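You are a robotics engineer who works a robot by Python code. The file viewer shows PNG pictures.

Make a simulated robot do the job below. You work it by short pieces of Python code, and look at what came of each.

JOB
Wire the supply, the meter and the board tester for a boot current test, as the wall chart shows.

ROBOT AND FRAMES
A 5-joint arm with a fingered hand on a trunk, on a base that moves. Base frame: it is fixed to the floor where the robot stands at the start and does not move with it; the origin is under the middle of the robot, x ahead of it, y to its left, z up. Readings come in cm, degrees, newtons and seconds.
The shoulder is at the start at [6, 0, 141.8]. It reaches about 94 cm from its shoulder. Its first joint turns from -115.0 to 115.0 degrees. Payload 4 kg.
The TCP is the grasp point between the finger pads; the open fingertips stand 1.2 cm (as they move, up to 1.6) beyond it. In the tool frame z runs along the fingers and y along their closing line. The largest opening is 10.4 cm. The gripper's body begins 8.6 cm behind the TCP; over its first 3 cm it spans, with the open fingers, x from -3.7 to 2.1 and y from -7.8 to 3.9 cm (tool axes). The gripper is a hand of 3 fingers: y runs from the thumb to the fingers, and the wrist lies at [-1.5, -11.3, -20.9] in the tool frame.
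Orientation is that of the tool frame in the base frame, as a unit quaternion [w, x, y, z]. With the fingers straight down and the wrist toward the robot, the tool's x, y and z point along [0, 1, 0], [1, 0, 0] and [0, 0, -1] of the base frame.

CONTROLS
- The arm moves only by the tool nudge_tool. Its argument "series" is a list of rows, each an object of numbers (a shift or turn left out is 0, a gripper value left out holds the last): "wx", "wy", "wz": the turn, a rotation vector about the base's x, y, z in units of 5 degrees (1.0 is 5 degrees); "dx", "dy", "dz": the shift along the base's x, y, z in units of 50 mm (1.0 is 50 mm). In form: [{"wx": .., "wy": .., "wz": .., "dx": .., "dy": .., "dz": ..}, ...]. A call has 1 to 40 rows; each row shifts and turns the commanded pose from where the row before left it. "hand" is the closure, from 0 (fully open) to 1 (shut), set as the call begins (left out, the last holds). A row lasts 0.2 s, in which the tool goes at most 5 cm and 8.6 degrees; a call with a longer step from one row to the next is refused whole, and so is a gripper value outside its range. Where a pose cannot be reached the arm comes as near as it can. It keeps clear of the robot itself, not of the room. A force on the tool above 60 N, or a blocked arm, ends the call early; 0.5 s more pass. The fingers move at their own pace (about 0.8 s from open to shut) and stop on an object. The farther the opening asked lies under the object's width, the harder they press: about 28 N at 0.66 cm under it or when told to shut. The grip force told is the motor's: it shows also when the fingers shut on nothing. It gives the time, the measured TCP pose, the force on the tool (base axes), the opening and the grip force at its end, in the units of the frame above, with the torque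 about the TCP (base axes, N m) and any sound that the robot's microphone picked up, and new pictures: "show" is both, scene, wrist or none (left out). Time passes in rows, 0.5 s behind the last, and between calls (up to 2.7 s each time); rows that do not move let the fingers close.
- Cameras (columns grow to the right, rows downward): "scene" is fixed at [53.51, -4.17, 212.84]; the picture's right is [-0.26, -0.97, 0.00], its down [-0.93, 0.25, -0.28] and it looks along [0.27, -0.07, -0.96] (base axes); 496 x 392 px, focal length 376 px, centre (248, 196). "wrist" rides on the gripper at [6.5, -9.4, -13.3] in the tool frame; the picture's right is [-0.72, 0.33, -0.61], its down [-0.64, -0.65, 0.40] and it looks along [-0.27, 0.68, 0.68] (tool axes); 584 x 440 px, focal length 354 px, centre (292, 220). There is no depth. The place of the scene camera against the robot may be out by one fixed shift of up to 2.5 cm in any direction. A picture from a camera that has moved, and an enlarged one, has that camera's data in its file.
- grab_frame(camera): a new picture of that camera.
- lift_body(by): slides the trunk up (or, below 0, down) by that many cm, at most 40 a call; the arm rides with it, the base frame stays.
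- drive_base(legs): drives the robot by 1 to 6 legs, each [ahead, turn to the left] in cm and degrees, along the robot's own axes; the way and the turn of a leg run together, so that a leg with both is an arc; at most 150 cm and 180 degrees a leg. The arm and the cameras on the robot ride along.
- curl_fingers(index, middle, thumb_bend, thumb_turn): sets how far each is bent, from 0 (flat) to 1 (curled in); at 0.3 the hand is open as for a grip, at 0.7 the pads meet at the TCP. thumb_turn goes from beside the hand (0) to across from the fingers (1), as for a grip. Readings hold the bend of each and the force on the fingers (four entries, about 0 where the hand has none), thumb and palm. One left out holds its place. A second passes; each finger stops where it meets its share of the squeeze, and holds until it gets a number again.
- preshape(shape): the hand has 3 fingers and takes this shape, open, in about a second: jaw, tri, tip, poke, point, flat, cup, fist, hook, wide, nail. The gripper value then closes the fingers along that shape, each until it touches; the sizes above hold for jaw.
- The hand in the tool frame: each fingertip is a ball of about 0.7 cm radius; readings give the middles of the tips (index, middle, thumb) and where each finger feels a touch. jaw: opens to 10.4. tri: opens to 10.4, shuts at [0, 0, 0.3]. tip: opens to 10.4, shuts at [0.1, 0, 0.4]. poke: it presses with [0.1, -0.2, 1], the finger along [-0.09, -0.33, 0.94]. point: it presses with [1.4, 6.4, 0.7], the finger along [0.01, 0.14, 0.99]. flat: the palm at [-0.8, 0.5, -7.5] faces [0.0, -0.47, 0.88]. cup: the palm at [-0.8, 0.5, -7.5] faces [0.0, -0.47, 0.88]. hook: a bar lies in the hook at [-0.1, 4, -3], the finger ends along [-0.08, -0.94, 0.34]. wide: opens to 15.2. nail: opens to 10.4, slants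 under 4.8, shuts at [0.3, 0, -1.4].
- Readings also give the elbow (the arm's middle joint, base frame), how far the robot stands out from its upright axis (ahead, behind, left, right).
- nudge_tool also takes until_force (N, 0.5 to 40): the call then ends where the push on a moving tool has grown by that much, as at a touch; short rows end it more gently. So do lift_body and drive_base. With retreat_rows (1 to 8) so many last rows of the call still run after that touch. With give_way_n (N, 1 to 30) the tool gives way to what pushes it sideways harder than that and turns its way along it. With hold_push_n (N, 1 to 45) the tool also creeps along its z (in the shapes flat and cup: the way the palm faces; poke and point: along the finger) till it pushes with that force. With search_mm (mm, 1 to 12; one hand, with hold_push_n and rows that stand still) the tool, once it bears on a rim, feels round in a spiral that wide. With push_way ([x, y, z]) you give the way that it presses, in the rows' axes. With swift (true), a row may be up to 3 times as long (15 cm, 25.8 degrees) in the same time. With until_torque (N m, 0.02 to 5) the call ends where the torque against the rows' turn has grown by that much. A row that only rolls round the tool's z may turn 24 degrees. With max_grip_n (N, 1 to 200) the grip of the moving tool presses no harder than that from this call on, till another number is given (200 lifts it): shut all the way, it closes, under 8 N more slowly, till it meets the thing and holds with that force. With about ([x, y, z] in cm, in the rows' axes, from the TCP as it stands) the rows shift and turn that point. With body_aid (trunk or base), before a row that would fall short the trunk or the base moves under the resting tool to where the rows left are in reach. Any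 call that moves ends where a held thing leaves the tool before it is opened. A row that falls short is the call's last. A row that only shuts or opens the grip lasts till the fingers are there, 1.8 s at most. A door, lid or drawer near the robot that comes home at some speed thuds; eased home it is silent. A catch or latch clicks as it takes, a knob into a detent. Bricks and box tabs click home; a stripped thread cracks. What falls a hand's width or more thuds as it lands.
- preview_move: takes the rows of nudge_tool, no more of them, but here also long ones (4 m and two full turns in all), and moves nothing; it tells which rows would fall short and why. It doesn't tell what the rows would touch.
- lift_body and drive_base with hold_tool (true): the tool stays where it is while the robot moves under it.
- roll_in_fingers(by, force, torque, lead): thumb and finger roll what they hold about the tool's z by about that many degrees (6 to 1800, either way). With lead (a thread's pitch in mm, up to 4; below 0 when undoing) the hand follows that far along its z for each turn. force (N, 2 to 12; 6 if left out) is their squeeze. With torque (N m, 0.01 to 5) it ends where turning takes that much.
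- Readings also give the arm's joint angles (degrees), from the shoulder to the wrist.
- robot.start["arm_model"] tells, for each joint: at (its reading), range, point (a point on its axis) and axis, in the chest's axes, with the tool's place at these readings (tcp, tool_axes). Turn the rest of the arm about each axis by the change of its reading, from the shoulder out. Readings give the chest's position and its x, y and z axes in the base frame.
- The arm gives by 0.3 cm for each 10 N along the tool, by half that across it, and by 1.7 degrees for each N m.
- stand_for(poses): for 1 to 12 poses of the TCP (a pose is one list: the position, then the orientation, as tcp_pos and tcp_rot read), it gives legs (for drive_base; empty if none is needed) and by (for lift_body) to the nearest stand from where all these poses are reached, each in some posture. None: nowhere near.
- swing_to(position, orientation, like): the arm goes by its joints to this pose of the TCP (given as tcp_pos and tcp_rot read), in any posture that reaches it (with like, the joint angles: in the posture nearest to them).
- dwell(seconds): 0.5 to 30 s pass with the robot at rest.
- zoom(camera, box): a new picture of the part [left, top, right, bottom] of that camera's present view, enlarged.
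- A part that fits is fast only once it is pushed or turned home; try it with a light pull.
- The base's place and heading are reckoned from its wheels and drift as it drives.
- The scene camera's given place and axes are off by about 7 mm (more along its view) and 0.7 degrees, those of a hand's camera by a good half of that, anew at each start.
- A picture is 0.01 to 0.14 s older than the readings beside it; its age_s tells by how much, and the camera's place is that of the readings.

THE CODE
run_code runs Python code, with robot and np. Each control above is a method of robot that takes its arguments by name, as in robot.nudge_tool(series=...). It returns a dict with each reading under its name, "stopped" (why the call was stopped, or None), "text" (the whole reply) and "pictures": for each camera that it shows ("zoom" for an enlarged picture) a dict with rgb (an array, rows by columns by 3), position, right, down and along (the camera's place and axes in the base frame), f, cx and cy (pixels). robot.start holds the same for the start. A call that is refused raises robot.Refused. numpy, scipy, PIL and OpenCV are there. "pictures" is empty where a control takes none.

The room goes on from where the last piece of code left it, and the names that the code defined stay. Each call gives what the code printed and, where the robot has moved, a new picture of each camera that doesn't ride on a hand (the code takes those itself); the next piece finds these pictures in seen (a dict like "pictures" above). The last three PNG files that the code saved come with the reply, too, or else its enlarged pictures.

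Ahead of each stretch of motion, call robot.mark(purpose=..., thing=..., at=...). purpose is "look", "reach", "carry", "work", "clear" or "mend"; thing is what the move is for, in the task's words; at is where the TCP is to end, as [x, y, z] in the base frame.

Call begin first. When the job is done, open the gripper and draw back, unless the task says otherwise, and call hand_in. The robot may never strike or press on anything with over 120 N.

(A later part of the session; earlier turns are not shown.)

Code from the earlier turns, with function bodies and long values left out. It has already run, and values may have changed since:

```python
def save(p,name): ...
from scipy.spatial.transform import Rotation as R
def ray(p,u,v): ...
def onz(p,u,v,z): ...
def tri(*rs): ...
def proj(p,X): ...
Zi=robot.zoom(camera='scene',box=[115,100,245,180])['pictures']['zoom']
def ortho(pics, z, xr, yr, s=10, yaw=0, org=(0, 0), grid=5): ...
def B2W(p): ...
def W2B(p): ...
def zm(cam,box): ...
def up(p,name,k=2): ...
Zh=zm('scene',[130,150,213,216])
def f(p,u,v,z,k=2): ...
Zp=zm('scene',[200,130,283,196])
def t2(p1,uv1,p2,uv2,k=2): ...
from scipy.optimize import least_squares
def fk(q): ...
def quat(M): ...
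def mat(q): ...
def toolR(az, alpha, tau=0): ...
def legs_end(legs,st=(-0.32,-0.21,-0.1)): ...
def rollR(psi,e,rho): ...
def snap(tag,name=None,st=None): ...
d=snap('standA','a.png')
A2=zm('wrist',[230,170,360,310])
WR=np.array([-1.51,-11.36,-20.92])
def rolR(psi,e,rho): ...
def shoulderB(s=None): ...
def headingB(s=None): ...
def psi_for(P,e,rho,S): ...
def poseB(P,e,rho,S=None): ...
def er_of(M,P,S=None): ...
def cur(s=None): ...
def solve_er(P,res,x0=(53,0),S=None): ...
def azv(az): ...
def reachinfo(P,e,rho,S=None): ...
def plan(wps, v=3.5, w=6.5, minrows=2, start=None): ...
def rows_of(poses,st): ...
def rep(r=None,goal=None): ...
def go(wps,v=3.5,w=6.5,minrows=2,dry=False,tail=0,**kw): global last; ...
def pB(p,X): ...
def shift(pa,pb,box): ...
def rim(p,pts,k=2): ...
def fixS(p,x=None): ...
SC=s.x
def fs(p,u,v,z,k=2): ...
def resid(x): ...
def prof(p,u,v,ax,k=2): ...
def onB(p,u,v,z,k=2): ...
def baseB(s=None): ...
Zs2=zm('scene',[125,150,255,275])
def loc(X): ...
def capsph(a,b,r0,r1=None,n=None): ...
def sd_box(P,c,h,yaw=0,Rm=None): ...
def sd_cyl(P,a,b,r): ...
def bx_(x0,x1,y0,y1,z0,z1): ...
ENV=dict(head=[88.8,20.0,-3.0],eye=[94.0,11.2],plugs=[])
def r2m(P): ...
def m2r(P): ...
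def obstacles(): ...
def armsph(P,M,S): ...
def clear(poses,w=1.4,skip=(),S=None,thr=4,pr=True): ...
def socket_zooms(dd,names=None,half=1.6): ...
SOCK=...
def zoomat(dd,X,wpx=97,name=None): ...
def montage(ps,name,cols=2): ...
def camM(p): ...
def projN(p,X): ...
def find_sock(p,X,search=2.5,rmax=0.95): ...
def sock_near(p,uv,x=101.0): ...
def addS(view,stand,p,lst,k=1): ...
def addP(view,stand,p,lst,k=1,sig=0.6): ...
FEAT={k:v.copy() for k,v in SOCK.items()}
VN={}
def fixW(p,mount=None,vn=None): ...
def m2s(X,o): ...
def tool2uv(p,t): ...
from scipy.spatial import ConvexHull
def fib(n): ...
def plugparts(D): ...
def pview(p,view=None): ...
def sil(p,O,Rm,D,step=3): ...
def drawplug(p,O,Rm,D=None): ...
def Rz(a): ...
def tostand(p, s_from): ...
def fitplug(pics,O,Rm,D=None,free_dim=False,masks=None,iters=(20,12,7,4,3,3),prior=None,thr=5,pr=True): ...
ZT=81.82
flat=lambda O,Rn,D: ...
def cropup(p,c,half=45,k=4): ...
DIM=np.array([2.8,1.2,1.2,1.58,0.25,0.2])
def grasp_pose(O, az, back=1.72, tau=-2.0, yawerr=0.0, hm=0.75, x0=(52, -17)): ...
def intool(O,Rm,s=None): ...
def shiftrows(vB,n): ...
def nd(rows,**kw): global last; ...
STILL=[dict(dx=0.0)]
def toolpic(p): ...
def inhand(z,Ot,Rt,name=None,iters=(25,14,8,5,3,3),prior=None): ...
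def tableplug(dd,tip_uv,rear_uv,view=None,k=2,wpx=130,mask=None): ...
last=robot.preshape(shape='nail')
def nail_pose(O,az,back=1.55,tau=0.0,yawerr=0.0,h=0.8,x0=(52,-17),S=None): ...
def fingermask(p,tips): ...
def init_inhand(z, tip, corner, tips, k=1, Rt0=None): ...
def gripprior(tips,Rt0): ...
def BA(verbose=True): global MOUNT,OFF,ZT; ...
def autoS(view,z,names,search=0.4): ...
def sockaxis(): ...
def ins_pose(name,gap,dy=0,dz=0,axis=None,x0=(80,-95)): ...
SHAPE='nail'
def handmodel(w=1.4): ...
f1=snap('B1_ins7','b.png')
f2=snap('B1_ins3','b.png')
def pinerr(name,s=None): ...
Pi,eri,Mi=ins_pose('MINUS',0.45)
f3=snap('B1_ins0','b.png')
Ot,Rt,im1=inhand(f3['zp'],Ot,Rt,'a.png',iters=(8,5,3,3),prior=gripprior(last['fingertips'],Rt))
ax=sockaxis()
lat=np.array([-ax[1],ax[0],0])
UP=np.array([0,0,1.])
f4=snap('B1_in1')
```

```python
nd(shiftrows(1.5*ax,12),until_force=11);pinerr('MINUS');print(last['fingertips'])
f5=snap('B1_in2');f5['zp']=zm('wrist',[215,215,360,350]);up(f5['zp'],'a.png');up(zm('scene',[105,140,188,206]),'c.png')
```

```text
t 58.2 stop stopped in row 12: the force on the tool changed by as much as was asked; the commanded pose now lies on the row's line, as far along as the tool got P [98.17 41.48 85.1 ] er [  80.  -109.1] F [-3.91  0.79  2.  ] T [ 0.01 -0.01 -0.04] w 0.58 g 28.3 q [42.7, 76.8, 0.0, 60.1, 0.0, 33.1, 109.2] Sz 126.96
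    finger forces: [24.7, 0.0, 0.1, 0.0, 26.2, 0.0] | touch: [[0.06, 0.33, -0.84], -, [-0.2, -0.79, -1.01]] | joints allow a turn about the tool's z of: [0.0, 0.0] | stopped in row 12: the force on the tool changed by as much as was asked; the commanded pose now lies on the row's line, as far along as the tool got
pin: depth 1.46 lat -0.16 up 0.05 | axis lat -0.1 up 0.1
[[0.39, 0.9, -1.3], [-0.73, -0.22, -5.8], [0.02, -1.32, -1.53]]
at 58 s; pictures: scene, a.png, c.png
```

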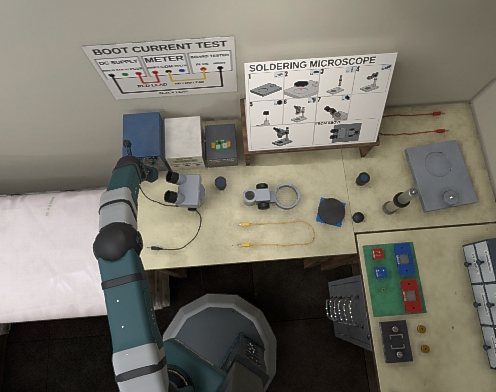

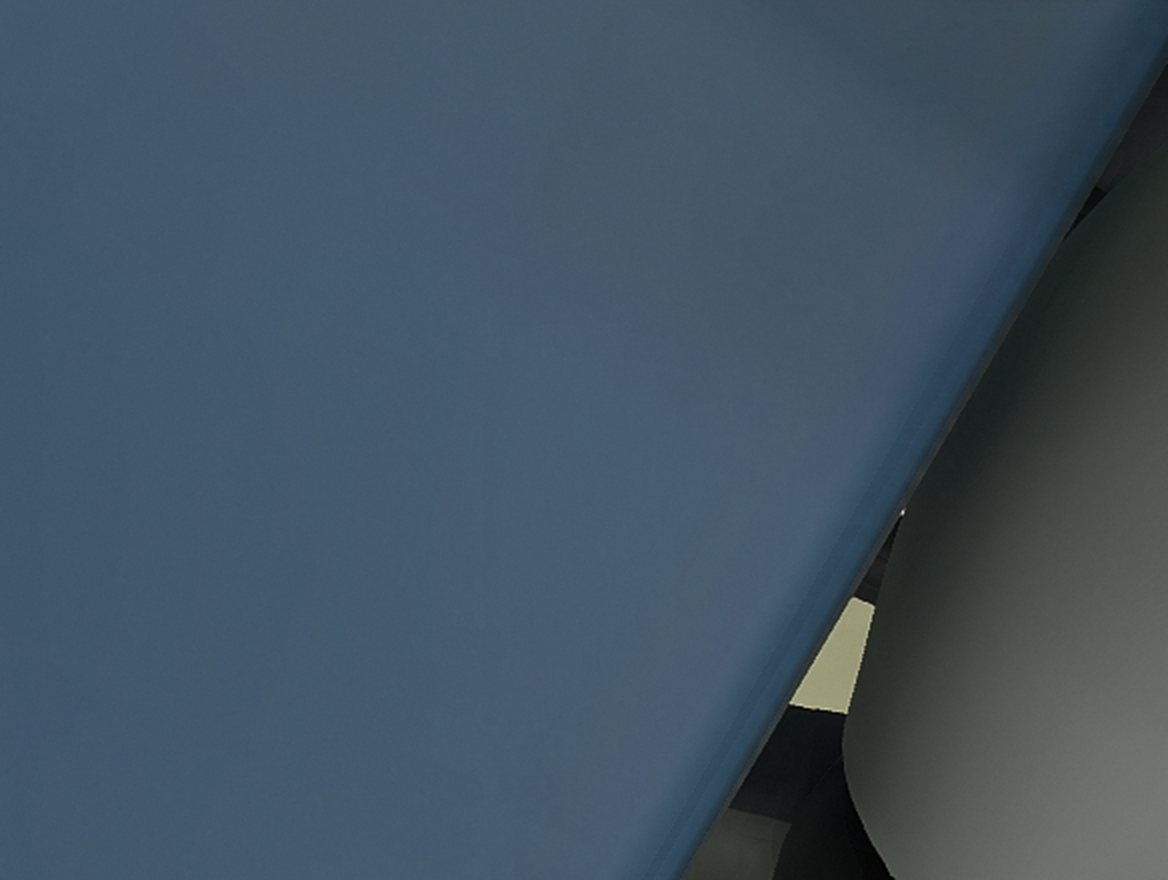

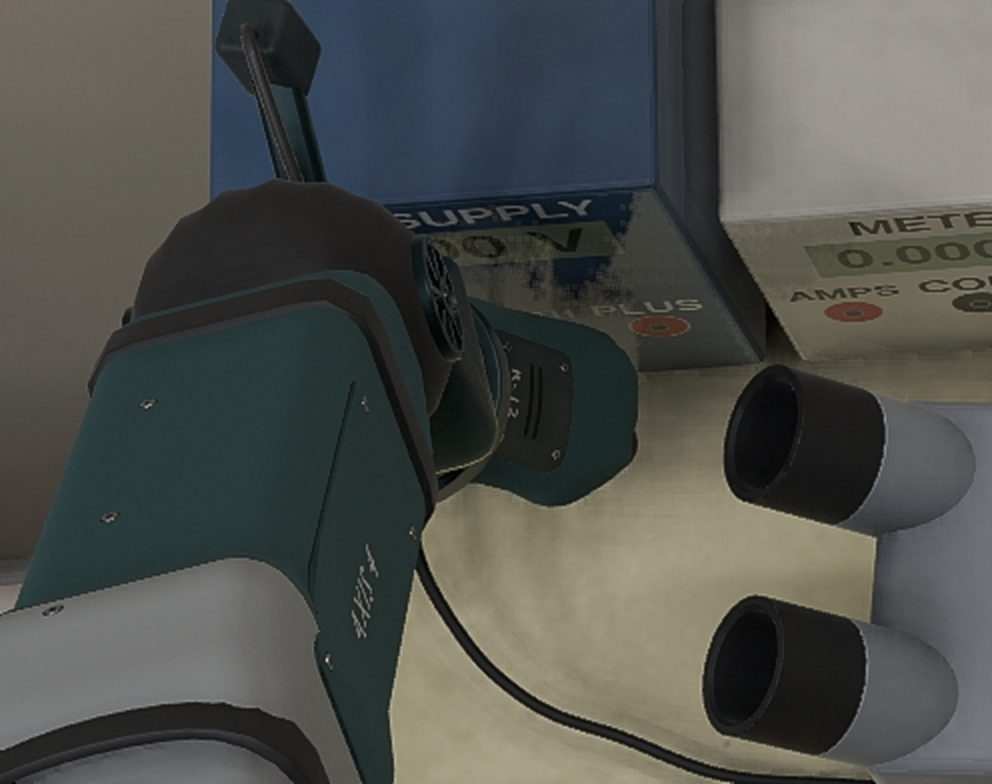

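```python
def fitcirc(P,r=None):
    P=np.array(P)[:,:2]
    s=least_squares(lambda c:np.linalg.norm(P-c[:2],axis=1)-(r or c[2]),np.r_[P.mean(0)+[0,-2],2.8]);return s.x,np.abs(s.fun).max()
pf=pview(f2['pic'],'f2');P=[onB(pf,u,v,ZT) for u,v in [(974,85),(974,115),(985,150),(1005,175),(1035,193),(1065,197),(1090,191)]];print(fitcirc(P),fitcirc(P,2.8))
pf=pview(f1['pic'],'f1');P=[onB(pf,u,v,ZT) for u,v in [(872,15),(873,50),(888,85),(915,112),(950,124),(980,120)]];print(fitcirc(P),fitcirc(P,2.8))
# refresh the scene calibration against the hand-camera map
obs=[(Zh,(107,227),FEAT['MINUS']),(Zh,(234,218),FEAT['EARTH']),(Zh,(362,208),FEAT['PLUS']),(Zh,(556,193),FEAT['AMPS']),(Zh,(810,176),FEAT['VOLTS']),(Zp,(192,397),FEAT['TP']),(Zp,(351,386),FEAT['TM']),(Zi,(56,528),FEAT['sTL']),(Zi,(60,198),FEAT['sBL']),(Zi,(340,180),FEAT['sBR']),(Zs2,(489,453),FEAT['sp1']),(Zs2,(412,539),FEAT['sp2']),(Zs2,(457,524),FEAT['sp3']),(Zs2,(643,478),FEAT['sp5']),(Zs2,(188,502),FEAT['sp6']),(Zs2,(189,677),FEAT['sp7']),(Zh,(869,517),FEAT['sp4'])]
def resid(x):
    return np.r_[np.concatenate([(pB(fixS(p,x),X)-np.array(uv)/2)*130/p['f']/0.08 for p,uv,X in obs]),x[:3]/1.3,x[3:]/0.45]
s=least_squares(resid,SC,loss='soft_l1');SC=s.x;print(SC,s.fun.round(1))
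print('head now (map)',[fs(Zs2,*uv,96.5).round(2) for uv in [(422,340),(547,345),(560,155)]],'orig',[fs(Zh,*uv,96.5).round(2) for uv in [(388,660),(632,652),(634,295)]])
print('eye',fs(Zs2,686,201,87.5),t2(fixS(Zp),(247,618),pview(A2,'d'),(627,601)))
print({k:v.round(2) for k,v in FEAT.items() if k in SOCK})
```

```text
(array([87.91, 21.09,  2.96]), np.float64(0.017288607895439068)) (array([87.92, 21.29,  2.8 ]), np.float64(0.07971859726396513))
(array([87.95, 21.19,  2.93]), np.float64(0.02355032717508987)) (array([87.95, 21.35,  2.8 ]), np.float64(0.06724977824567313))
[-1.33 -0.45 -0.92 -0.08  0.38 -0.06] [-0.2 -0.   0.  -0.2 -0.1  0.   0.1  0.2  0.1 -0.5 -0.  -0.3  0.4 -0.7  2.   1.6  1.9 -1.1 -1.7  0.9  0.1 -0.6 -0.2 -0.1 -0.3  0.2 -0.1  0.  -0.2  0.6 -0.4
  0.3 -0.2 -0.1 -1.  -0.3 -0.7 -0.2  0.8 -0.1]
head now (map) [array([83.77, 24.44, 96.5 ]), array([83.03, 18.16, 96.5 ]), array([93.11, 17.09, 96.5 ])] orig [array([83.71, 29.43, 96.5 ]), array([83.44, 22.95, 96.5 ]), array([93.49, 22.61, 96.5 ])]
eye [93.09 11.19 87.5 ] (array([93.01, 11.11, 87.8 ]), [0.02, 0.02])
{'MINUS': array([100.51,  39.79,  86.17]), 'EARTH': array([100.53,  36.  ,  86.17]), 'PLUS': array([100.54,  32.2 ,  86.17]), 'AMPS': array([100.57,  26.4 ,  86.17]), 'COM': array([101.03,  22.55,  86.3 ]), 'VOLTS': array([100.6 ,  18.82,  86.17]), 'TP': array([100.63,  12.42,  86.17]), 'TM': array([100.66,   7.62,  86.17])}
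at 58 s; pictures: none, as the robot has not moved
```

```python
def tool_onx(p,u,v,x,k=2):
    q=toolpic(p);o,dv=ray(q,u/k,v/k);o=W2B(o);dv=W2B(dv);t=(x-o[0])/dv[0];return (o+t*dv).round(2),round(t/353.8/2,4)
p=d['pic']
print('open thumb disc',tool_onx(p,497,752,0.95),'ball',tool_onx(p,655,688,0.0),'thenar',tool_onx(p,760,570,0.0))
print('open index discs',tool_onx(p,628,395,1.5),tool_onx(p,675,365,1.8))
print('3.1 thumb disc',tool_onx(p,540,657,0.95),'ball',tool_onx(p,668,686,0.0))
print('3.1 index discs',tool_onx(p,596,445,1.5),tool_onx(p,659,383,1.8))
print('nail 2.3 thumb disc',tool_onx(p,532,694,1.1),'ball',tool_onx(p,690,730,0.0),'index',tool_onx(p,637,440,1.2),tool_onx(p,700,362,1.6))
print('nail shut thumb disc',tool_onx(p,545,662,1.15),'ball',tool_onx(p,686,732,0.0),'index',tool_onx(p,618,458,1.2),tool_onx(p,685,378,1.6),'middle',tool_onx(p,678,545,-0.1))
```

```text
open thumb disc (array([ 0.95, -5.34, -1.79]), np.float64(0.0196)) ball (array([-0.  , -3.97, -4.45]), np.float64(0.018)) thenar (array([ 0.  , -2.08, -6.35]), np.float64(0.0177))
open index discs (array([ 1.5 ,  4.57, -1.63]), np.float64(0.0274)) (array([ 1.8 ,  3.64, -4.08]), np.float64(0.0243))
3.1 thumb disc (array([ 0.95, -3.4 , -1.88]), np.float64(0.0206)) ball (array([ 0.  , -3.99, -4.78]), np.float64(0.0177))
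3.1 index discs (array([ 1.5 ,  2.81, -1.12]), np.float64(0.0261)) (array([ 1.8 ,  3.23, -3.67]), np.float64(0.0241))
nail 2.3 thumb disc (array([ 1.1 , -4.4 , -2.47]), np.float64(0.0192)) ball (array([ 0.  , -4.88, -5.57]), np.float64(0.0164)) index (array([ 1.2 ,  2.4 , -2.59]), np.float64(0.0245)) (array([ 1.6 ,  3.41, -4.79]), np.float64(0.0235))
nail shut thumb disc (array([ 1.15, -3.79, -2.55]), np.float64(0.0194)) ball (array([ 0.  , -4.9 , -5.49]), np.float64(0.0164)) index (array([ 1.2 ,  2.08, -2.02]), np.float64(0.0247)) (array([ 1.6 ,  3.09, -4.41]), np.float64(0.0235)) middle (array([-0.1 , -0.39, -3.69]), np.float64(0.0216))
at 58 s; pictures: none, as the robot has not moved
```

```python
def handmodel(w=1.4):
    S=[];N=[];h=w/2+0.75
    def add(n,l): S.extend(l);N.extend([n]*len(l))
    L=lambda a,b:np.array(a)+(np.array(b)-np.array(a))*(w-3.1)/7.3
    if SHAPE=='nail' and w<3.5:
        k=(w-0.8)/1.5;L=lambda a,b:np.array(a)+(np.array(b)-np.array(a))*k
        ix=[(0.25,h-.15,-1.38),L((0.35,2.3,-2.0),(0.35,2.9,-2.5)),L((0.7,3.2,-4.4),(0.7,3.5,-4.7))];th=[(0.2,-h-.15,-1.46),L((0.2,-3.6,-2.5),(0.2,-4.2,-2.5)),(0,-4.9,-5.5),(0,-2.6,-6.9)]
    else:
        x0=0.6 if SHAPE=='jaw' else 0.2
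        ix=[(x0,h,0.4),L((x0+.1,2.85,-1.15),(x0+.1,4.6,-1.6)),L((0.9,3.25,-3.7),(0.9,3.65,-4.1))];th=[(0,-h,0.25),L((0,-3.4,-1.85),(0,-5.35,-1.8)),L((0,-4,-4.8),(0,-4,-4.45)),(0,-2.1,-6.35)]
    add('index',capsph(ix[0],ix[1],0.75,0.95)+capsph(ix[1],ix[2],0.95,1.05)+capsph(ix[2],(1.2,2.5,-7.8),1.05,1.2))
    if SHAPE=='jaw':
        m=[np.r_[-1.1,a[1:]] for a in ix];add('middle',capsph(m[0],m[1],0.78,0.95)+capsph(m[1],m[2],0.95,1.05)+capsph(m[2],(-1.4,2.5,-7.8),1.05,1.3))
    else: add('middle',capsph((-1,-0.35,-5.3),(-1,0,-3.6),0.8,0.95)+capsph((-1,0,-3.6),(-1.2,2.4,-4),0.95,1.05)+capsph((-1.2,2.4,-4),(-1.4,2.5,-7.8),1.05,1.3))
    add('thumb',capsph(th[0],th[1],0.83,1.05)+capsph(th[1],th[2],1.05,1.2));add('thenar',capsph(th[2],th[3],1.2,2.05)+capsph(th[3],(0,-2,-9),2.05))
    for x in(-1.9,0.3):
        add('body',capsph((x,2.1,-8.6),(x,-5.5,-10.6),1.8)+capsph((x,2.1,-10),(x,-6,-12),1.8))
    add('wrist',capsph((-1.5,-3.5,-12.0),(-1.5,-7.1,-15.3),3.0,4.2)+capsph((-1.5,-7.1,-15.3),WR,4.2,4.9))
    add('cam',[(6.9,-10.4,-14.3,1.9)]+capsph((6.9,-10.4,-14.3),(0,-8,-16),1.0))
    return np.array(S),np.array(N)
_obst=obstacles
def obstacles():
    O=_obst()
    O['supply']=bx_(100.5,116.5,30.1,42.1,82,96.9);O['meter']=bx_(100.55,116,16.5,29,82,94);O['tester']=bx_(100.6,116,4.8,15.4,82,89.8)
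    O['table']=lambda P:np.minimum(bx_(66.2,121,-34,43.2,72,82)(P),bx_(-20,121,-87,-34,72,82)(P))
    hx,hy,ha=ENV['head'];Rh=Rz(ha)
    O['head']=lambda P:np.min([sd_cyl((P-[hx,hy,0])@Rh,(0,0,88.2),(0,0,93),4.3),bx_(-5.3,5.3,-2.8,4.3,92.9,96.7)((P-[hx,hy,0])@Rh),sd_cyl((P-[hx,hy,0])@Rh,(-3.15,2.3,95),(-3.15,6.9,100),1.8),sd_cyl((P-[hx,hy,0])@Rh,(3.15,2.3,95),(3.15,6.9,100),1.8)],0)
    O['knob']=lambda P:sd_cyl((P-[hx,hy,0])@Rh,(-5.2,0,90.4),(5.2,0,90.4),1.55)
    O['lowcyl']=lambda P:sd_cyl(P,(hx,hy,85.2),(hx,hy,88.2),3.75)
    O['foot']=lambda P:sd_cyl(P,(hx,hy,82),(hx,hy,85.2),2.95)
    for y in ENV['plugs']: O['plug%g'%y]=bx_(96.6,100.5,y-0.75,y+0.75,85.4,86.95)
    return O
ENV.update(head=[88.4,20.1,-6],eye=[93.05,11.15],plugs=[])
def side_pose(C,gam,zc=0.9,x0=(25,-70),S=None):
    P=np.array(C,float)
    for i in range(3):
        er,_=solve_er(P,lambda M:[M[2,1],M[2,2]+np.sin(np.radians(gam))],x0,S);M=poseB(P,*er,S)
        hz=M[:,2]*[1,1,0];hz/=np.linalg.norm(hz);P=np.array(C)-hz*(zc-0.35)-M@np.array([0.1,0,0.35])
    return P,er,M,hz
SHAPE='tip'
for gam in (15,20,25):
    for zc in (0.9,1.2):
        P,er,M,hz=side_pose([87.93,21.15,86.0],gam,zc);print(gam,zc,P,er,np.degrees(np.arctan2(hz[1],hz[0])).round(),reachinfo(P,*er));clear([(P,M)],7.5,thr=3)
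```

```text
15 0.9 [87.13 20.7  85.99] [ 11.93 -80.84] 29.0 {'psi': np.float64(-8.8), 'wrist': array([63.6, 20.6, 90. ]), 'dist': np.float64(48.5), 'cam': array([72.8, 23.5, 95.7])}
clear {'table': (2.3, 'wrist', 0), 'eye': (2.9, 'index', 0), 'head': (0.2, 'index', 0), 'foot': (0.9, 'middle', 0), 'knob': (0.6, 'thenar', 0), 'lowcyl': (-0.2, 'index', 0)} n 1
15 1.2 [86.87 20.56 85.99] [ 11.93 -80.84] 29.0 {'psi': np.float64(-9.0), 'wrist': array([63.3, 20.5, 90. ]), 'dist': np.float64(48.4), 'cam': array([72.5, 23.4, 95.7])}
clear {'table': (2.3, 'wrist', 0), 'eye': (2.9, 'index', 0), 'head': (0.3, 'index', 0), 'foot': (1.0, 'thumb', 0), 'knob': (0.9, 'thenar', 0), 'lowcyl': (-0.1, 'index', 0)} n 1
20 0.9 [87.14 20.7  86.03] [ 15.85 -77.64] 30.0 {'psi': np.float64(-8.8), 'wrist': array([64. , 20.5, 91.8]), 'dist': np.float64(47.4), 'cam': array([73.5, 23.7, 96.7])}
clear {'eye': (2.8, 'index', 0), 'head': (-0.1, 'index', 0), 'foot': (0.9, 'thumb', 0), 'knob': (0.2, 'thenar', 0), 'lowcyl': (-0.2, 'index', 0)} n 1
20 1.2 [86.88 20.55 86.03] [ 15.85 -77.64] 30.0 {'psi': np.float64(-9.0), 'wrist': array([63.7, 20.4, 91.8]), 'dist': np.float64(47.3), 'cam': array([73.3, 23.6, 96.7])}
clear {'eye': (2.9, 'index', 0), 'head': (0.1, 'index', 0), 'foot': (1.0, 'thumb', 0), 'knob': (0.5, 'thenar', 0), 'lowcyl': (-0.1, 'index', 0)} n 1
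25 0.9 [87.15 20.68 86.06] [ 19.73 -74.32] 31.0 {'psi': np.float64(-8.9), 'wrist': array([64.5, 20.4, 93.5]), 'dist': np.float64(46.5), 'cam': array([74.3, 24. , 97.6])}
clear {'eye': (2.8, 'index', 0), 'head': (-0.3, 'index', 0), 'foot': (0.9, 'thumb', 0), 'knob': (-0.2, 'thenar', 0), 'lowcyl': (-0.3, 'index', 0)} n 1
25 1.2 [86.89 20.53 86.06] [ 19.73 -74.32] 31.0 {'psi': np.float64(-9.1), 'wrist': array([64.2, 20.3, 93.5]), 'dist': np.float64(46.3), 'cam': array([74.1, 23.9, 97.6])}
clear {'eye': (2.8, 'index', 0), 'head': (-0.1, 'index', 0), 'foot': (1.0, 'thumb', 0), 'knob': (0.1, 'thenar', 0), 'lowcyl': (-0.1, 'index', 0)} n 1
at 58 s; pictures: none, as the robot has not moved
```

```python
SHAPE='nail'
P,M=cur();er0=er_of(M,P)
PS,erS,MS,hz=side_pose([87.93,21.15,85.9],15,1.1)
robot.mark(purpose='clear',thing='black plug in supply MINUS',at=list(B2W([82,40,91])))
nd(STILL*2,hand=0.76);print(last['fingertips'])
wp=[(*(P-2.5*M[:,2]),*er0),(*(P-3.2*M[:,2]+[-3,0.5,0.5]),*er0),(86,40,90.5,62,-98)]
poses,_=plan(wp,v=2);clear(poses,2.4)
go(wp,v=2)
f6=snap('B1_done','a.png');f6['zs']=zoomat(f6,m2r(FEAT['MINUS'])-[1.5,0,0],130,'b.png')
up(zm('scene',[115,140,198,206]),'c.png')
```

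```text
t 59.5 stop None P [98.16 41.68 85.04] er [  80.  -109.3] F [-0.33  0.65 -0.2 ] T [ 0.   -0.01 -0.03] w 2.53 g 0.1 q [42.6, 76.9, 0.0, 59.8, 0.0, 33.3, 109.3] Sz 126.97
    mean force: [-1.34, 0.39, 0.51] | finger forces: [0.0, 0.0, 0.1, 0.1, 0.0, 0.0] | joints allow a turn about the tool's z of: [0.0, 0.0]
[[0.18, 2.03, -1.24], [-0.8, -0.44, -4.89], [0.2, -2.05, -1.52]]
clear {'table': (2.6, 'index', 0), 'supply': (0.9, 'thumb', 0), 'meter': (2.8, 'body', 1), 'head': (1.7, 'body', 7)} n 10
t 61.9 stop None P [85.98 39.73 90.63] er [ 61.7 -97.4] F [ 0.09 -0.49  0.4 ] T [-0.    0.01 -0.03] w 2.5 g 0.1 q [42.5, 54.2, 0.0, 110.9, 0.0, -13.3, 97.4] Sz 126.97
   err [-0.02 -0.27  0.13] [-0.12 -0.3   0.22]
    finger forces: [0.0, 0.0, 0.0, 0.0, 0.0, 0.0] | joints allow a turn about the tool's z of: [0.0, -20.0]
at 62 s; pictures: scene, a.png, b.png, c.png
```

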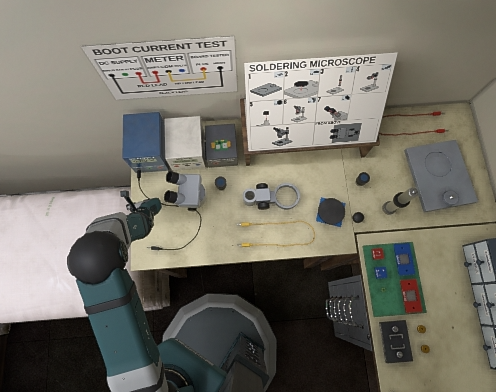

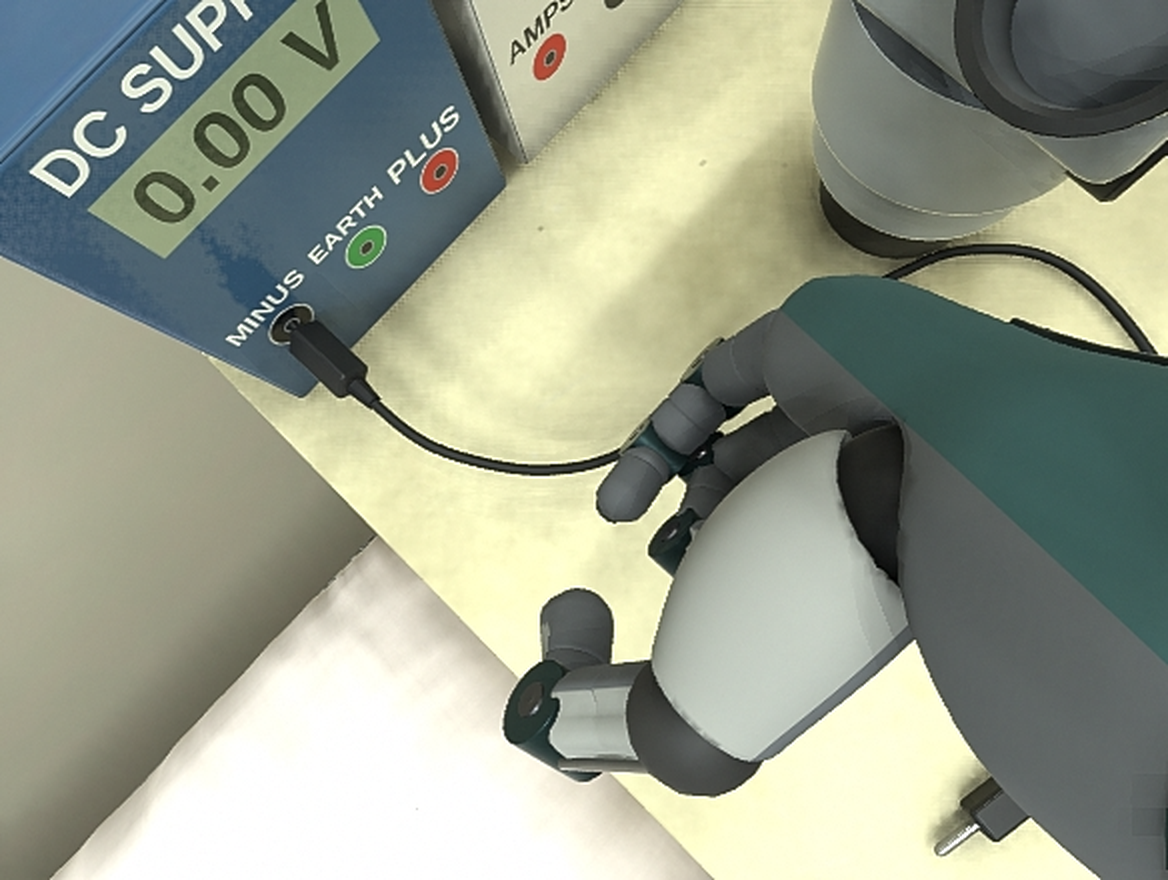

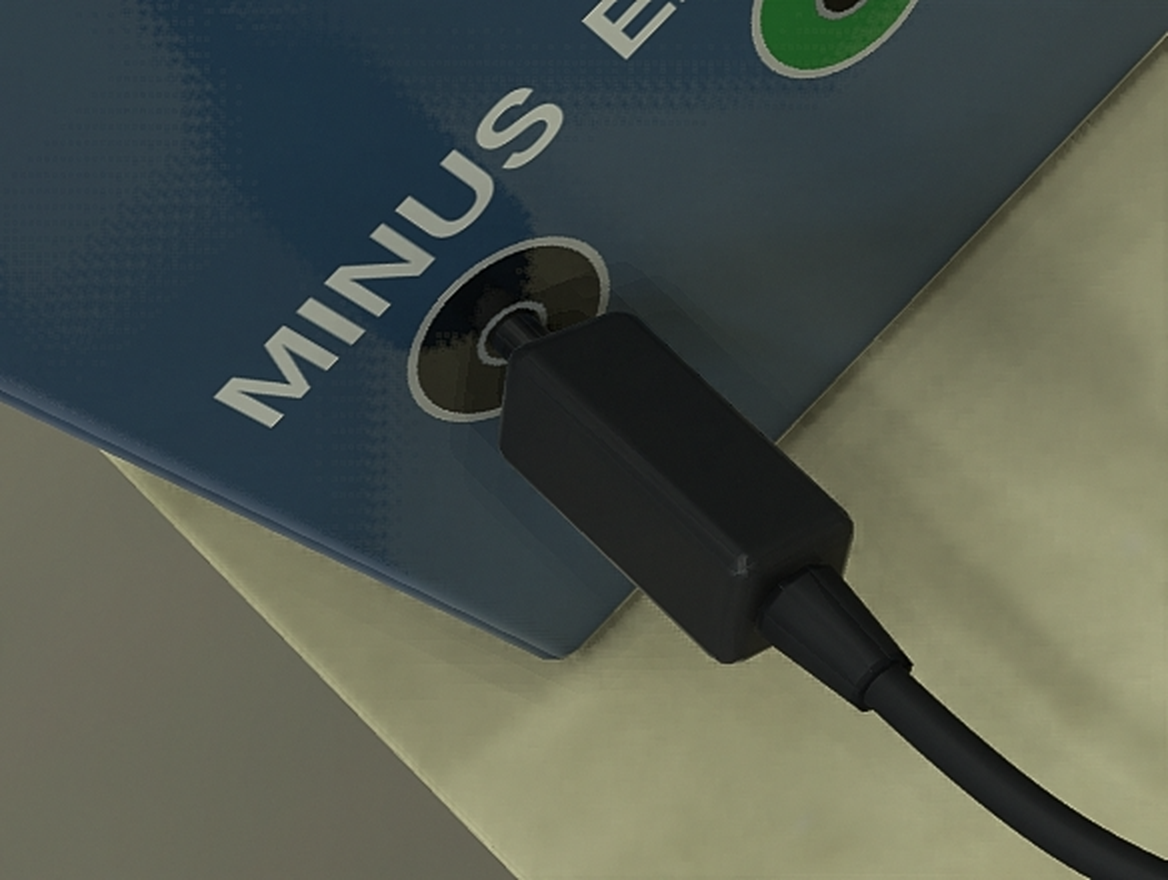

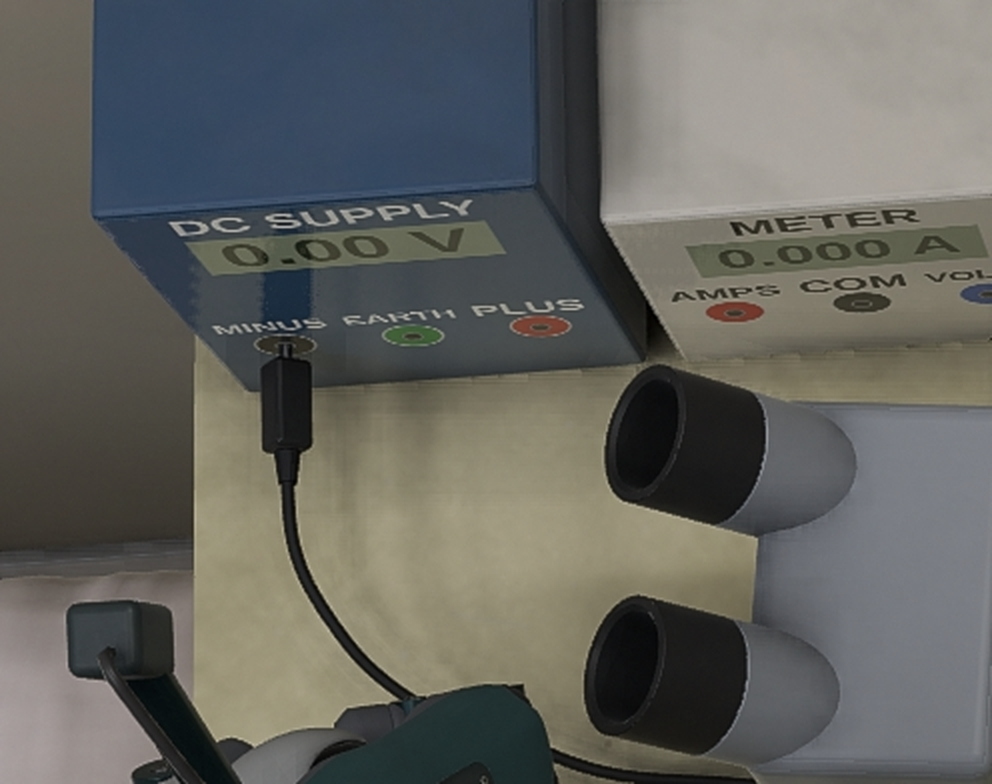

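```python
zz=zoomat(f6,m2r(FEAT['PLUS']),200);autoS('f6',zz,['EARTH','PLUS'],0.5);zz=zoomat(f6,m2r(FEAT['AMPS']),100);autoS('f6',zz,['AMPS'],0.5);BA()
ax=sockaxis();azS=np.degrees(np.arctan2(ax[1],ax[0]))
def seatfit(z,name,view=None,gap=0.3,roll=-45,masks=None,pic=None):
    p=pic or pview(z,view);S=m2r(FEAT[name]);ax=sockaxis();lat=np.array([-ax[1],ax[0],0])
    def pr(O,Rn,D):
        v=O+Rn[:,0]*((S-O)@ax)-S;return np.r_[v@lat/0.01,v[2]/0.01,Rn[:,0]@lat/0.02,Rn[2,0]/0.02]
    best=None
    R0_=Rz(np.degrees(np.arctan2(ax[1],ax[0])))@R.from_euler('x',roll,degrees=True).as_matrix()
    th=np.linspace(0,2*np.pi,16,endpoint=False);m=[projN(p,S+0.2*ax+0.5*np.c_[0*th,np.cos(th),np.sin(th)]),projN(p,S+1.2*ax+0.9*np.c_[0*th,np.cos(th),np.sin(th)])]
    hull=np.concatenate(m);hull=hull[ConvexHull(hull).vertices]
    O,Rm,_=fitplug([p],S-gap*ax,R0_,prior=pr,masks=[[hull]+(masks or [])],iters=(14,9,6,4,3,3))
    print(name,'gap %.2f'%((S-O)@ax),'O',O,'ypr',R.from_matrix(Rm).as_euler('ZYX',degrees=True));return O,Rm,drawplug(p,O,Rm)
O1,R1,im=seatfit(f6['zs'],'MINUS','f6',0.6,45);up(dict(rgb=im),'a.png')
```

```text
f6 EARTH [196.41 341.89] 739 [ 0.02 -0.01]
f6 PLUS [303.59 230.8 ] 624 [ 0.03 -0.01]
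f6 AMPS [310.21 169.75] 510 [ 0.01 -0.07]
rms 0.32 bad []
mount [ 0.23 -0.32 -0.35  0.36  0.13  0.12] sd [0.06 0.06 0.07 0.09 0.08 0.14]
stand [-0.45  1.08  0.87]
{'AMPS': [99.99, 27.66, 86.17], 'EARTH': [99.83, 37.25, 86.17], 'MINUS': [99.76, 41.04, 86.17], 'PLUS': [99.9, 33.45, 86.17], 'TM': [100.37, 8.87, 86.17], 'TP': [100.28, 13.68, 86.17], 'VOLTS': [100.16, 20.07, 86.17]} table z 81.99
max view noise [0.04 0.06 0.04 0.06 0.16 0.06]
fit n 135 med 0.22 inl 0.96 sd [0.01 0.   0.01 0.86 0.41 0.31]
MINUS gap 0.54 O [99.21 41.02 86.17] ypr [ 1.65 -0.71 43.01]
at 62 s; pictures: a.png
```

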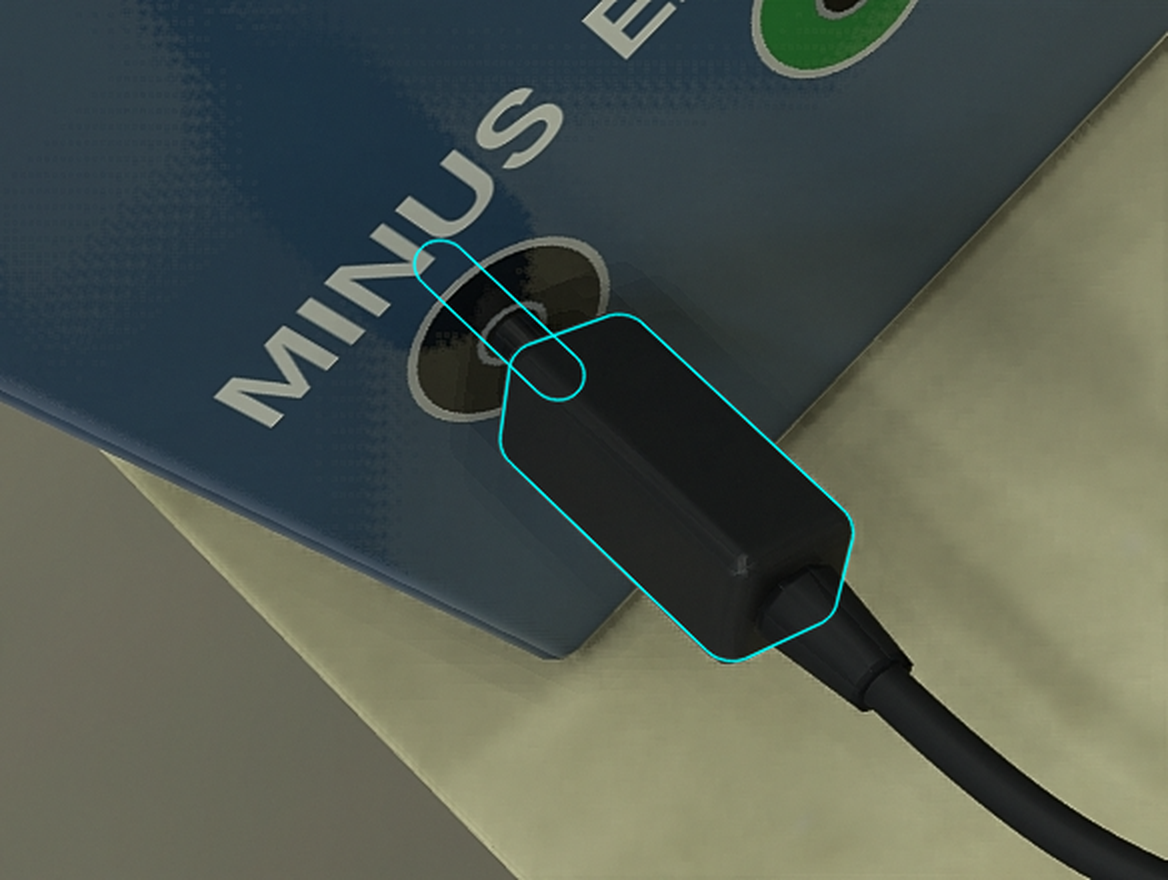

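```python
def back_pose(name,gap,alpha,behind=0.7,x0=(72,-105)):
    ax=sockaxis();T=m2r(FEAT[name])-(gap+2.8+behind)*ax;a=np.radians(alpha);pt=np.array([np.cos(a),0,np.sin(a)]);mid=np.array([0.25,-0.17,-1.45]);P=T.copy()
    for i in range(4):
        er,_=solve_er(P,lambda M:M@pt-ax,x0);M=poseB(P,*er);P=T-M@mid
    return P,er,M
Pk,erk,Mk=back_pose('MINUS',0.54,20)
wp=[(*(Pk-2.8*Mk[:,2]+[-1.5,0.3,0]),*erk),(*(Pk-1.6*Mk[:,2]),*erk),(*Pk,*erk)]
poses,_=plan(wp,v=1.6);clear(poses,2.4)
robot.mark(purpose='mend',thing='black plug not yet home in supply MINUS',at=list(B2W(Pk+0.7*ax)))
go(wp,v=1.6,tail=1)
f7=snap('B1_re','b.png');f7['zp']=zm('wrist',[200,200,360,350]);up(dict(rgb=drawplug(pview(f7['zp']),O1,R1)),'a.png');print(intool(O1-2.8*ax,R1),last['fingertips'])
```

```text
clear {'table': (1.9, 'index', 9), 'supply': (3.3, 'index', 9), 'head': (1.6, 'body', 0)} n 10
t 64.5 stop None P [95.9  42.   84.83] er [  73.9 -114.4] F [-0.57  0.3   0.3 ] T [-0.02 -0.01 -0.01] w 2.5 g 0.1 q [41.7, 71.8, 0.0, 74.3, 0.0, 17.8, 114.3] Sz 126.97
   err [-0.06  0.19 -0.15] [-0.04  0.05 -0.23]
    finger forces: [0.0, 0.0, 0.1, 0.0, 0.0, 0.0] | joints allow a turn about the tool's z of: [0.0, 0.0]
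(array([ 1.04, -0.12, -1.42]), array([[ 0.94, -0.01,  0.34],
       [-0.02, -1.  ,  0.02],
       [ 0.34, -0.02, -0.94]])) [[0.18, 2.03, -1.24], [-0.82, -0.26, -4.73], [0.2, -2.05, -1.52]]
at 65 s; pictures: scene, b.png, a.png
```

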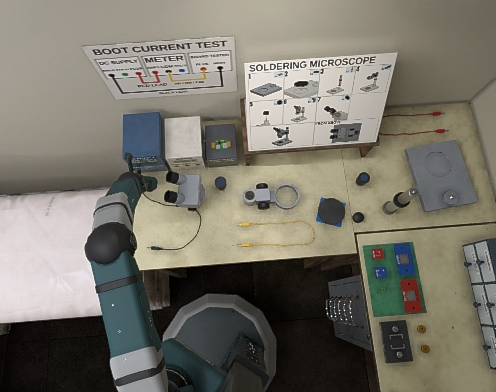

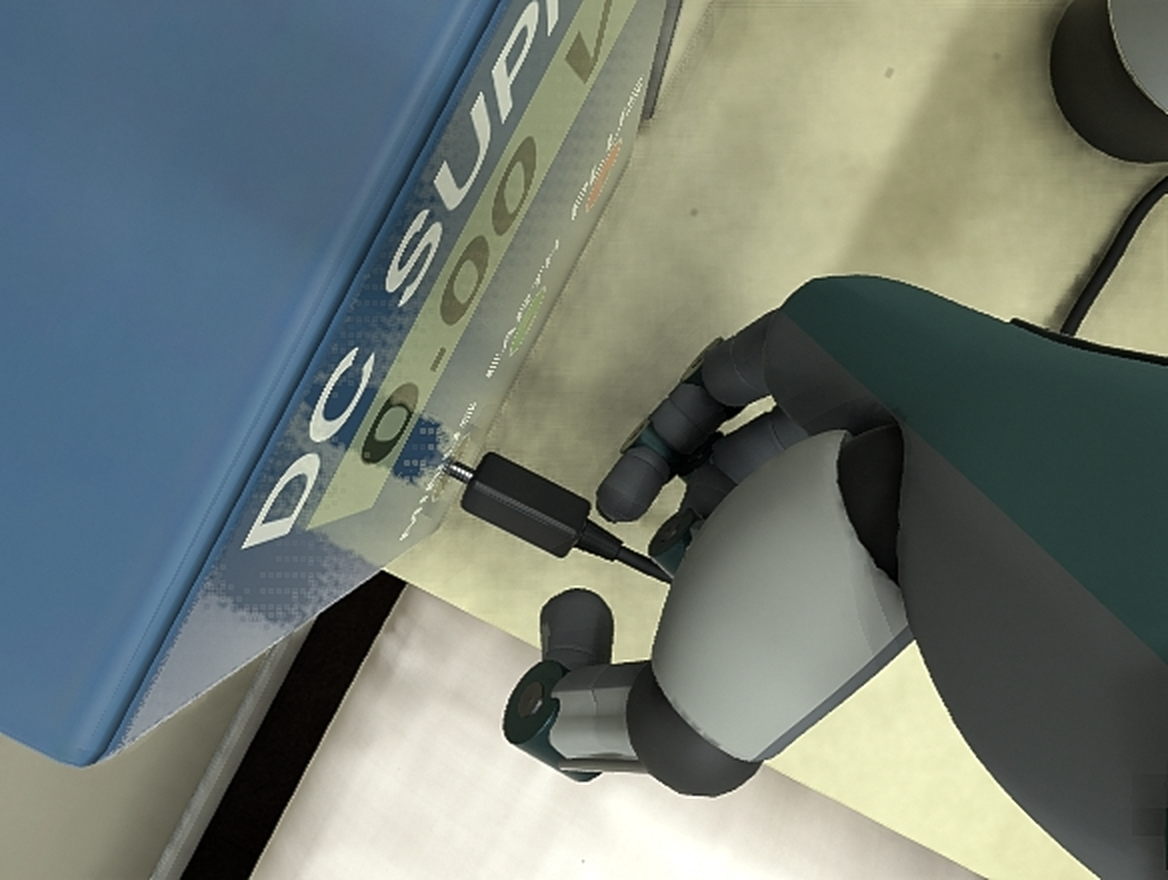

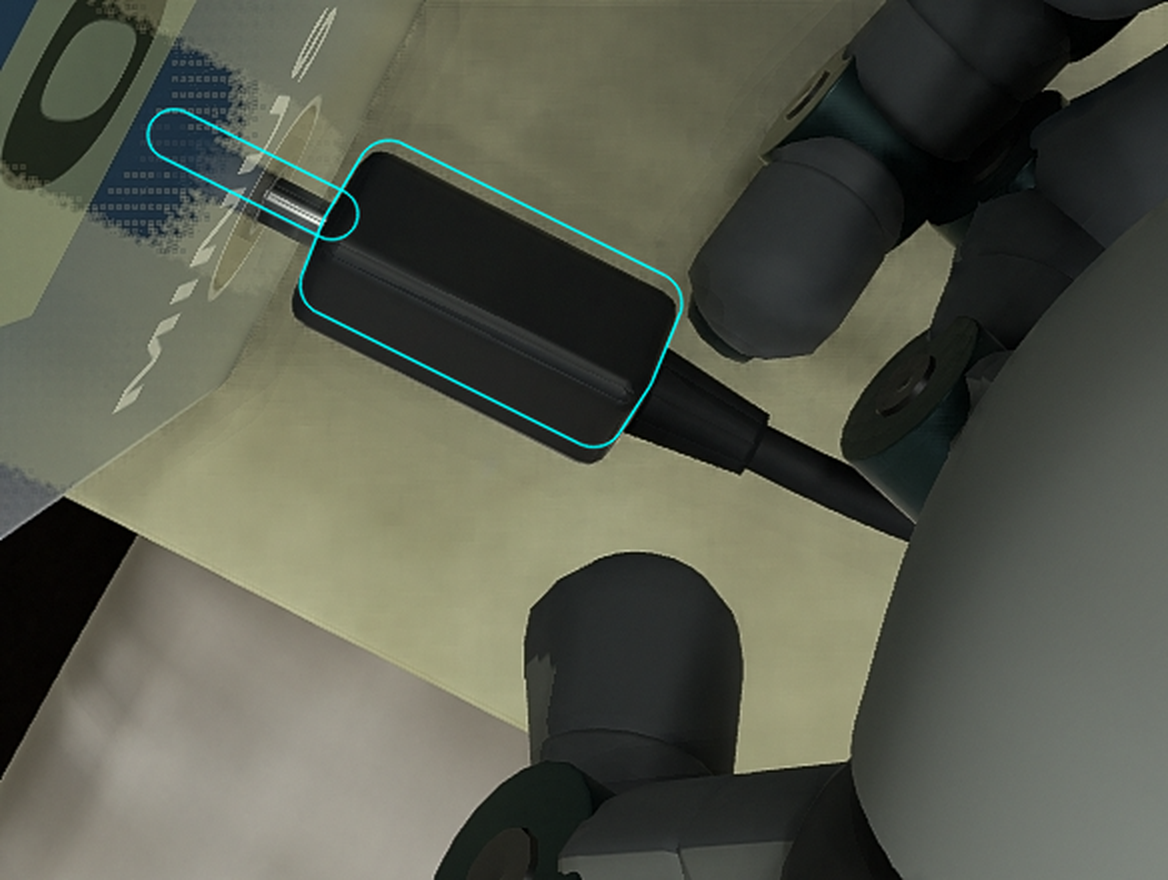

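```python
nd(STILL*3,hand=1.0,max_grip_n=30);print(last['fingertips'])
g0=zm('wrist',[200,200,360,350])
nd(shiftrows(1.3*ax,10),until_force=15);print(last['fingertips'])
g1=zm('wrist',[200,200,360,350]);montage([g0,g1],'a.png')
```

```text
t 66.8 stop None P [95.96 42.25 84.63] er [  74.  -114.5] F [-2.33  3.23  0.1 ] T [-0.02 -0.02 -0.07] w 0.0 g 28.2 q [41.6, 71.9, 0.0, 74.3, 0.0, 17.7, 114.4] Sz 126.97
    mean force: [-0.57, 0.78, 0.01] | finger forces: [0.0, 0.1, 0.1, 0.0, 0.0, 0.1] | joints allow a turn about the tool's z of: [0.0, 0.0]
[[0.52, 0.15, -1.35], [-0.77, -0.2, -5.56], [0.34, -0.6, -1.58]]
t 69.1 stop stopped in row 8: the force on the tool changed by as much as was asked; the commanded pose now lies on the row's line, as far along as the tool got P [96.03 42.14 84.46] er [  74.1 -114.5] F [-5.83  2.88  0.4 ] T [-0.06 -0.09 -0.04] w 0.0 g 28.0 q [41.6, 72.7, 0.0, 73.1, 0.0, 18.4, 114.5] Sz 126.95
    finger forces: [0.0, 0.1, 0.1, 0.1, 0.1, 0.1] | joints allow a turn about the tool's z of: [0.0, 0.0] | stopped in row 8: the force on the tool changed by as much as was asked; the commanded pose now lies on the row's line, as far along as the tool got
[[0.51, 0.15, -1.34], [-0.84, -0.31, -5.77], [0.23, -0.63, -1.46]]
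at 69 s; pictures: scene, a.png
```

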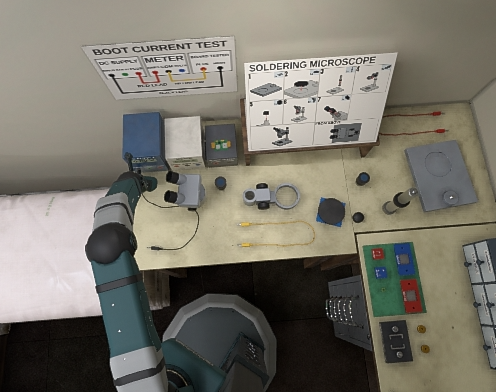

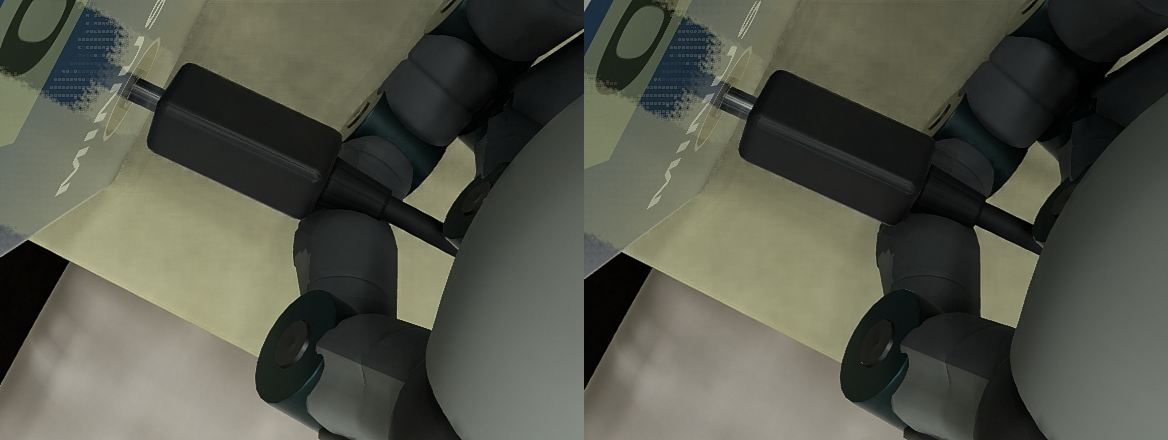

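```python
AXW=[float(a) for a in B2W(ax)]
def meanF(r=None):
    r=r or last;return W2B(r['mean force']) if 'mean force' in r else W2B(r['wrist_force'])
nd(shiftrows(0.15*lat,1)+STILL*7,hold_push_n=12,push_way=AXW);print(meanF(),last['fingertips'])
g2=zm('wrist',[200,200,360,350]);up(g2,'a.png')
```

```text
t 70.9 stop None P [96.23 42.24 84.39] er [  74.2 -114.7] F [-11.82   2.26   0.7 ] T [ 0.   -0.17 -0.1 ] w 0.0 g 28.0 q [41.6, 73.0, 0.0, 72.3, 0.0, 18.9, 114.5] Sz 126.95
    mean force: [-9.56, 4.06, 0.11] | finger forces: [0.0, 0.0, 0.0, 0.0, 0.0, 0.0] | joints allow a turn about the tool's z of: [0.0, 0.0]
[-10.14   2.23   0.11] [[0.51, 0.15, -1.34], [-0.84, -0.31, -5.77], [0.16, -0.6, -1.52]]
at 71 s; pictures: scene, a.png
```

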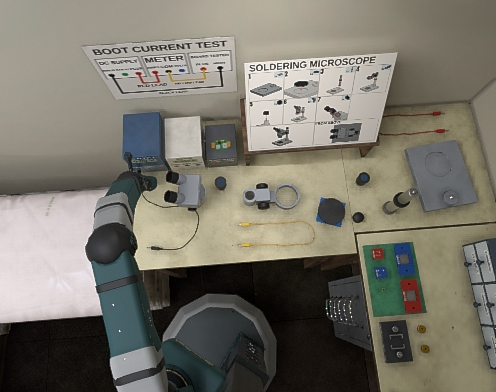

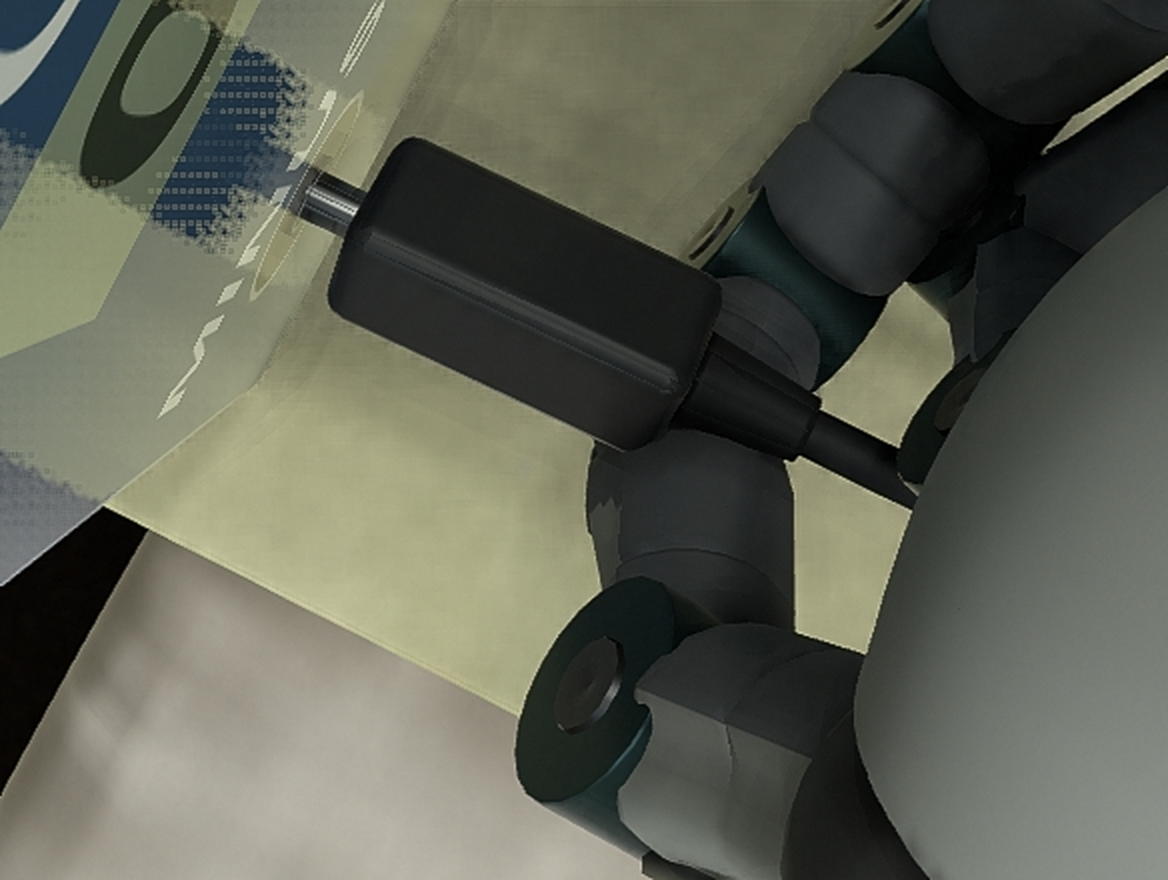

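```python
nd(shiftrows(0.12*lat+0.15*UP,2)+STILL*7,hold_push_n=20,push_way=AXW);print(meanF(),last['fingertips'])
g3=zm('wrist',[200,200,360,350]);up(g3,'a.png')
sA=zm('scene',[115,105,198,171])
```

```text
t 73.0 stop None P [97.   42.45 84.42] er [  74.3 -114.3] F [-14.85   6.48  -0.1 ] T [-0.03 -0.28 -0.15] w 0.0 g 28.0 q [41.6, 74.3, 0.0, 69.4, 0.0, 20.6, 114.5] Sz 126.94
    mean force: [-13.67, 5.78, -0.13] | finger forces: [0.0, 0.0, 0.0, 0.0, 0.0, 0.0] | joints allow a turn about the tool's z of: [0.0, 0.0] | heard: snap
[-14.5    3.17  -0.13] [[0.57, 0.0, -1.3], [-0.79, -0.27, -5.92], [0.23, -0.51, -1.44]]
at 73 s; pictures: scene, a.png
```

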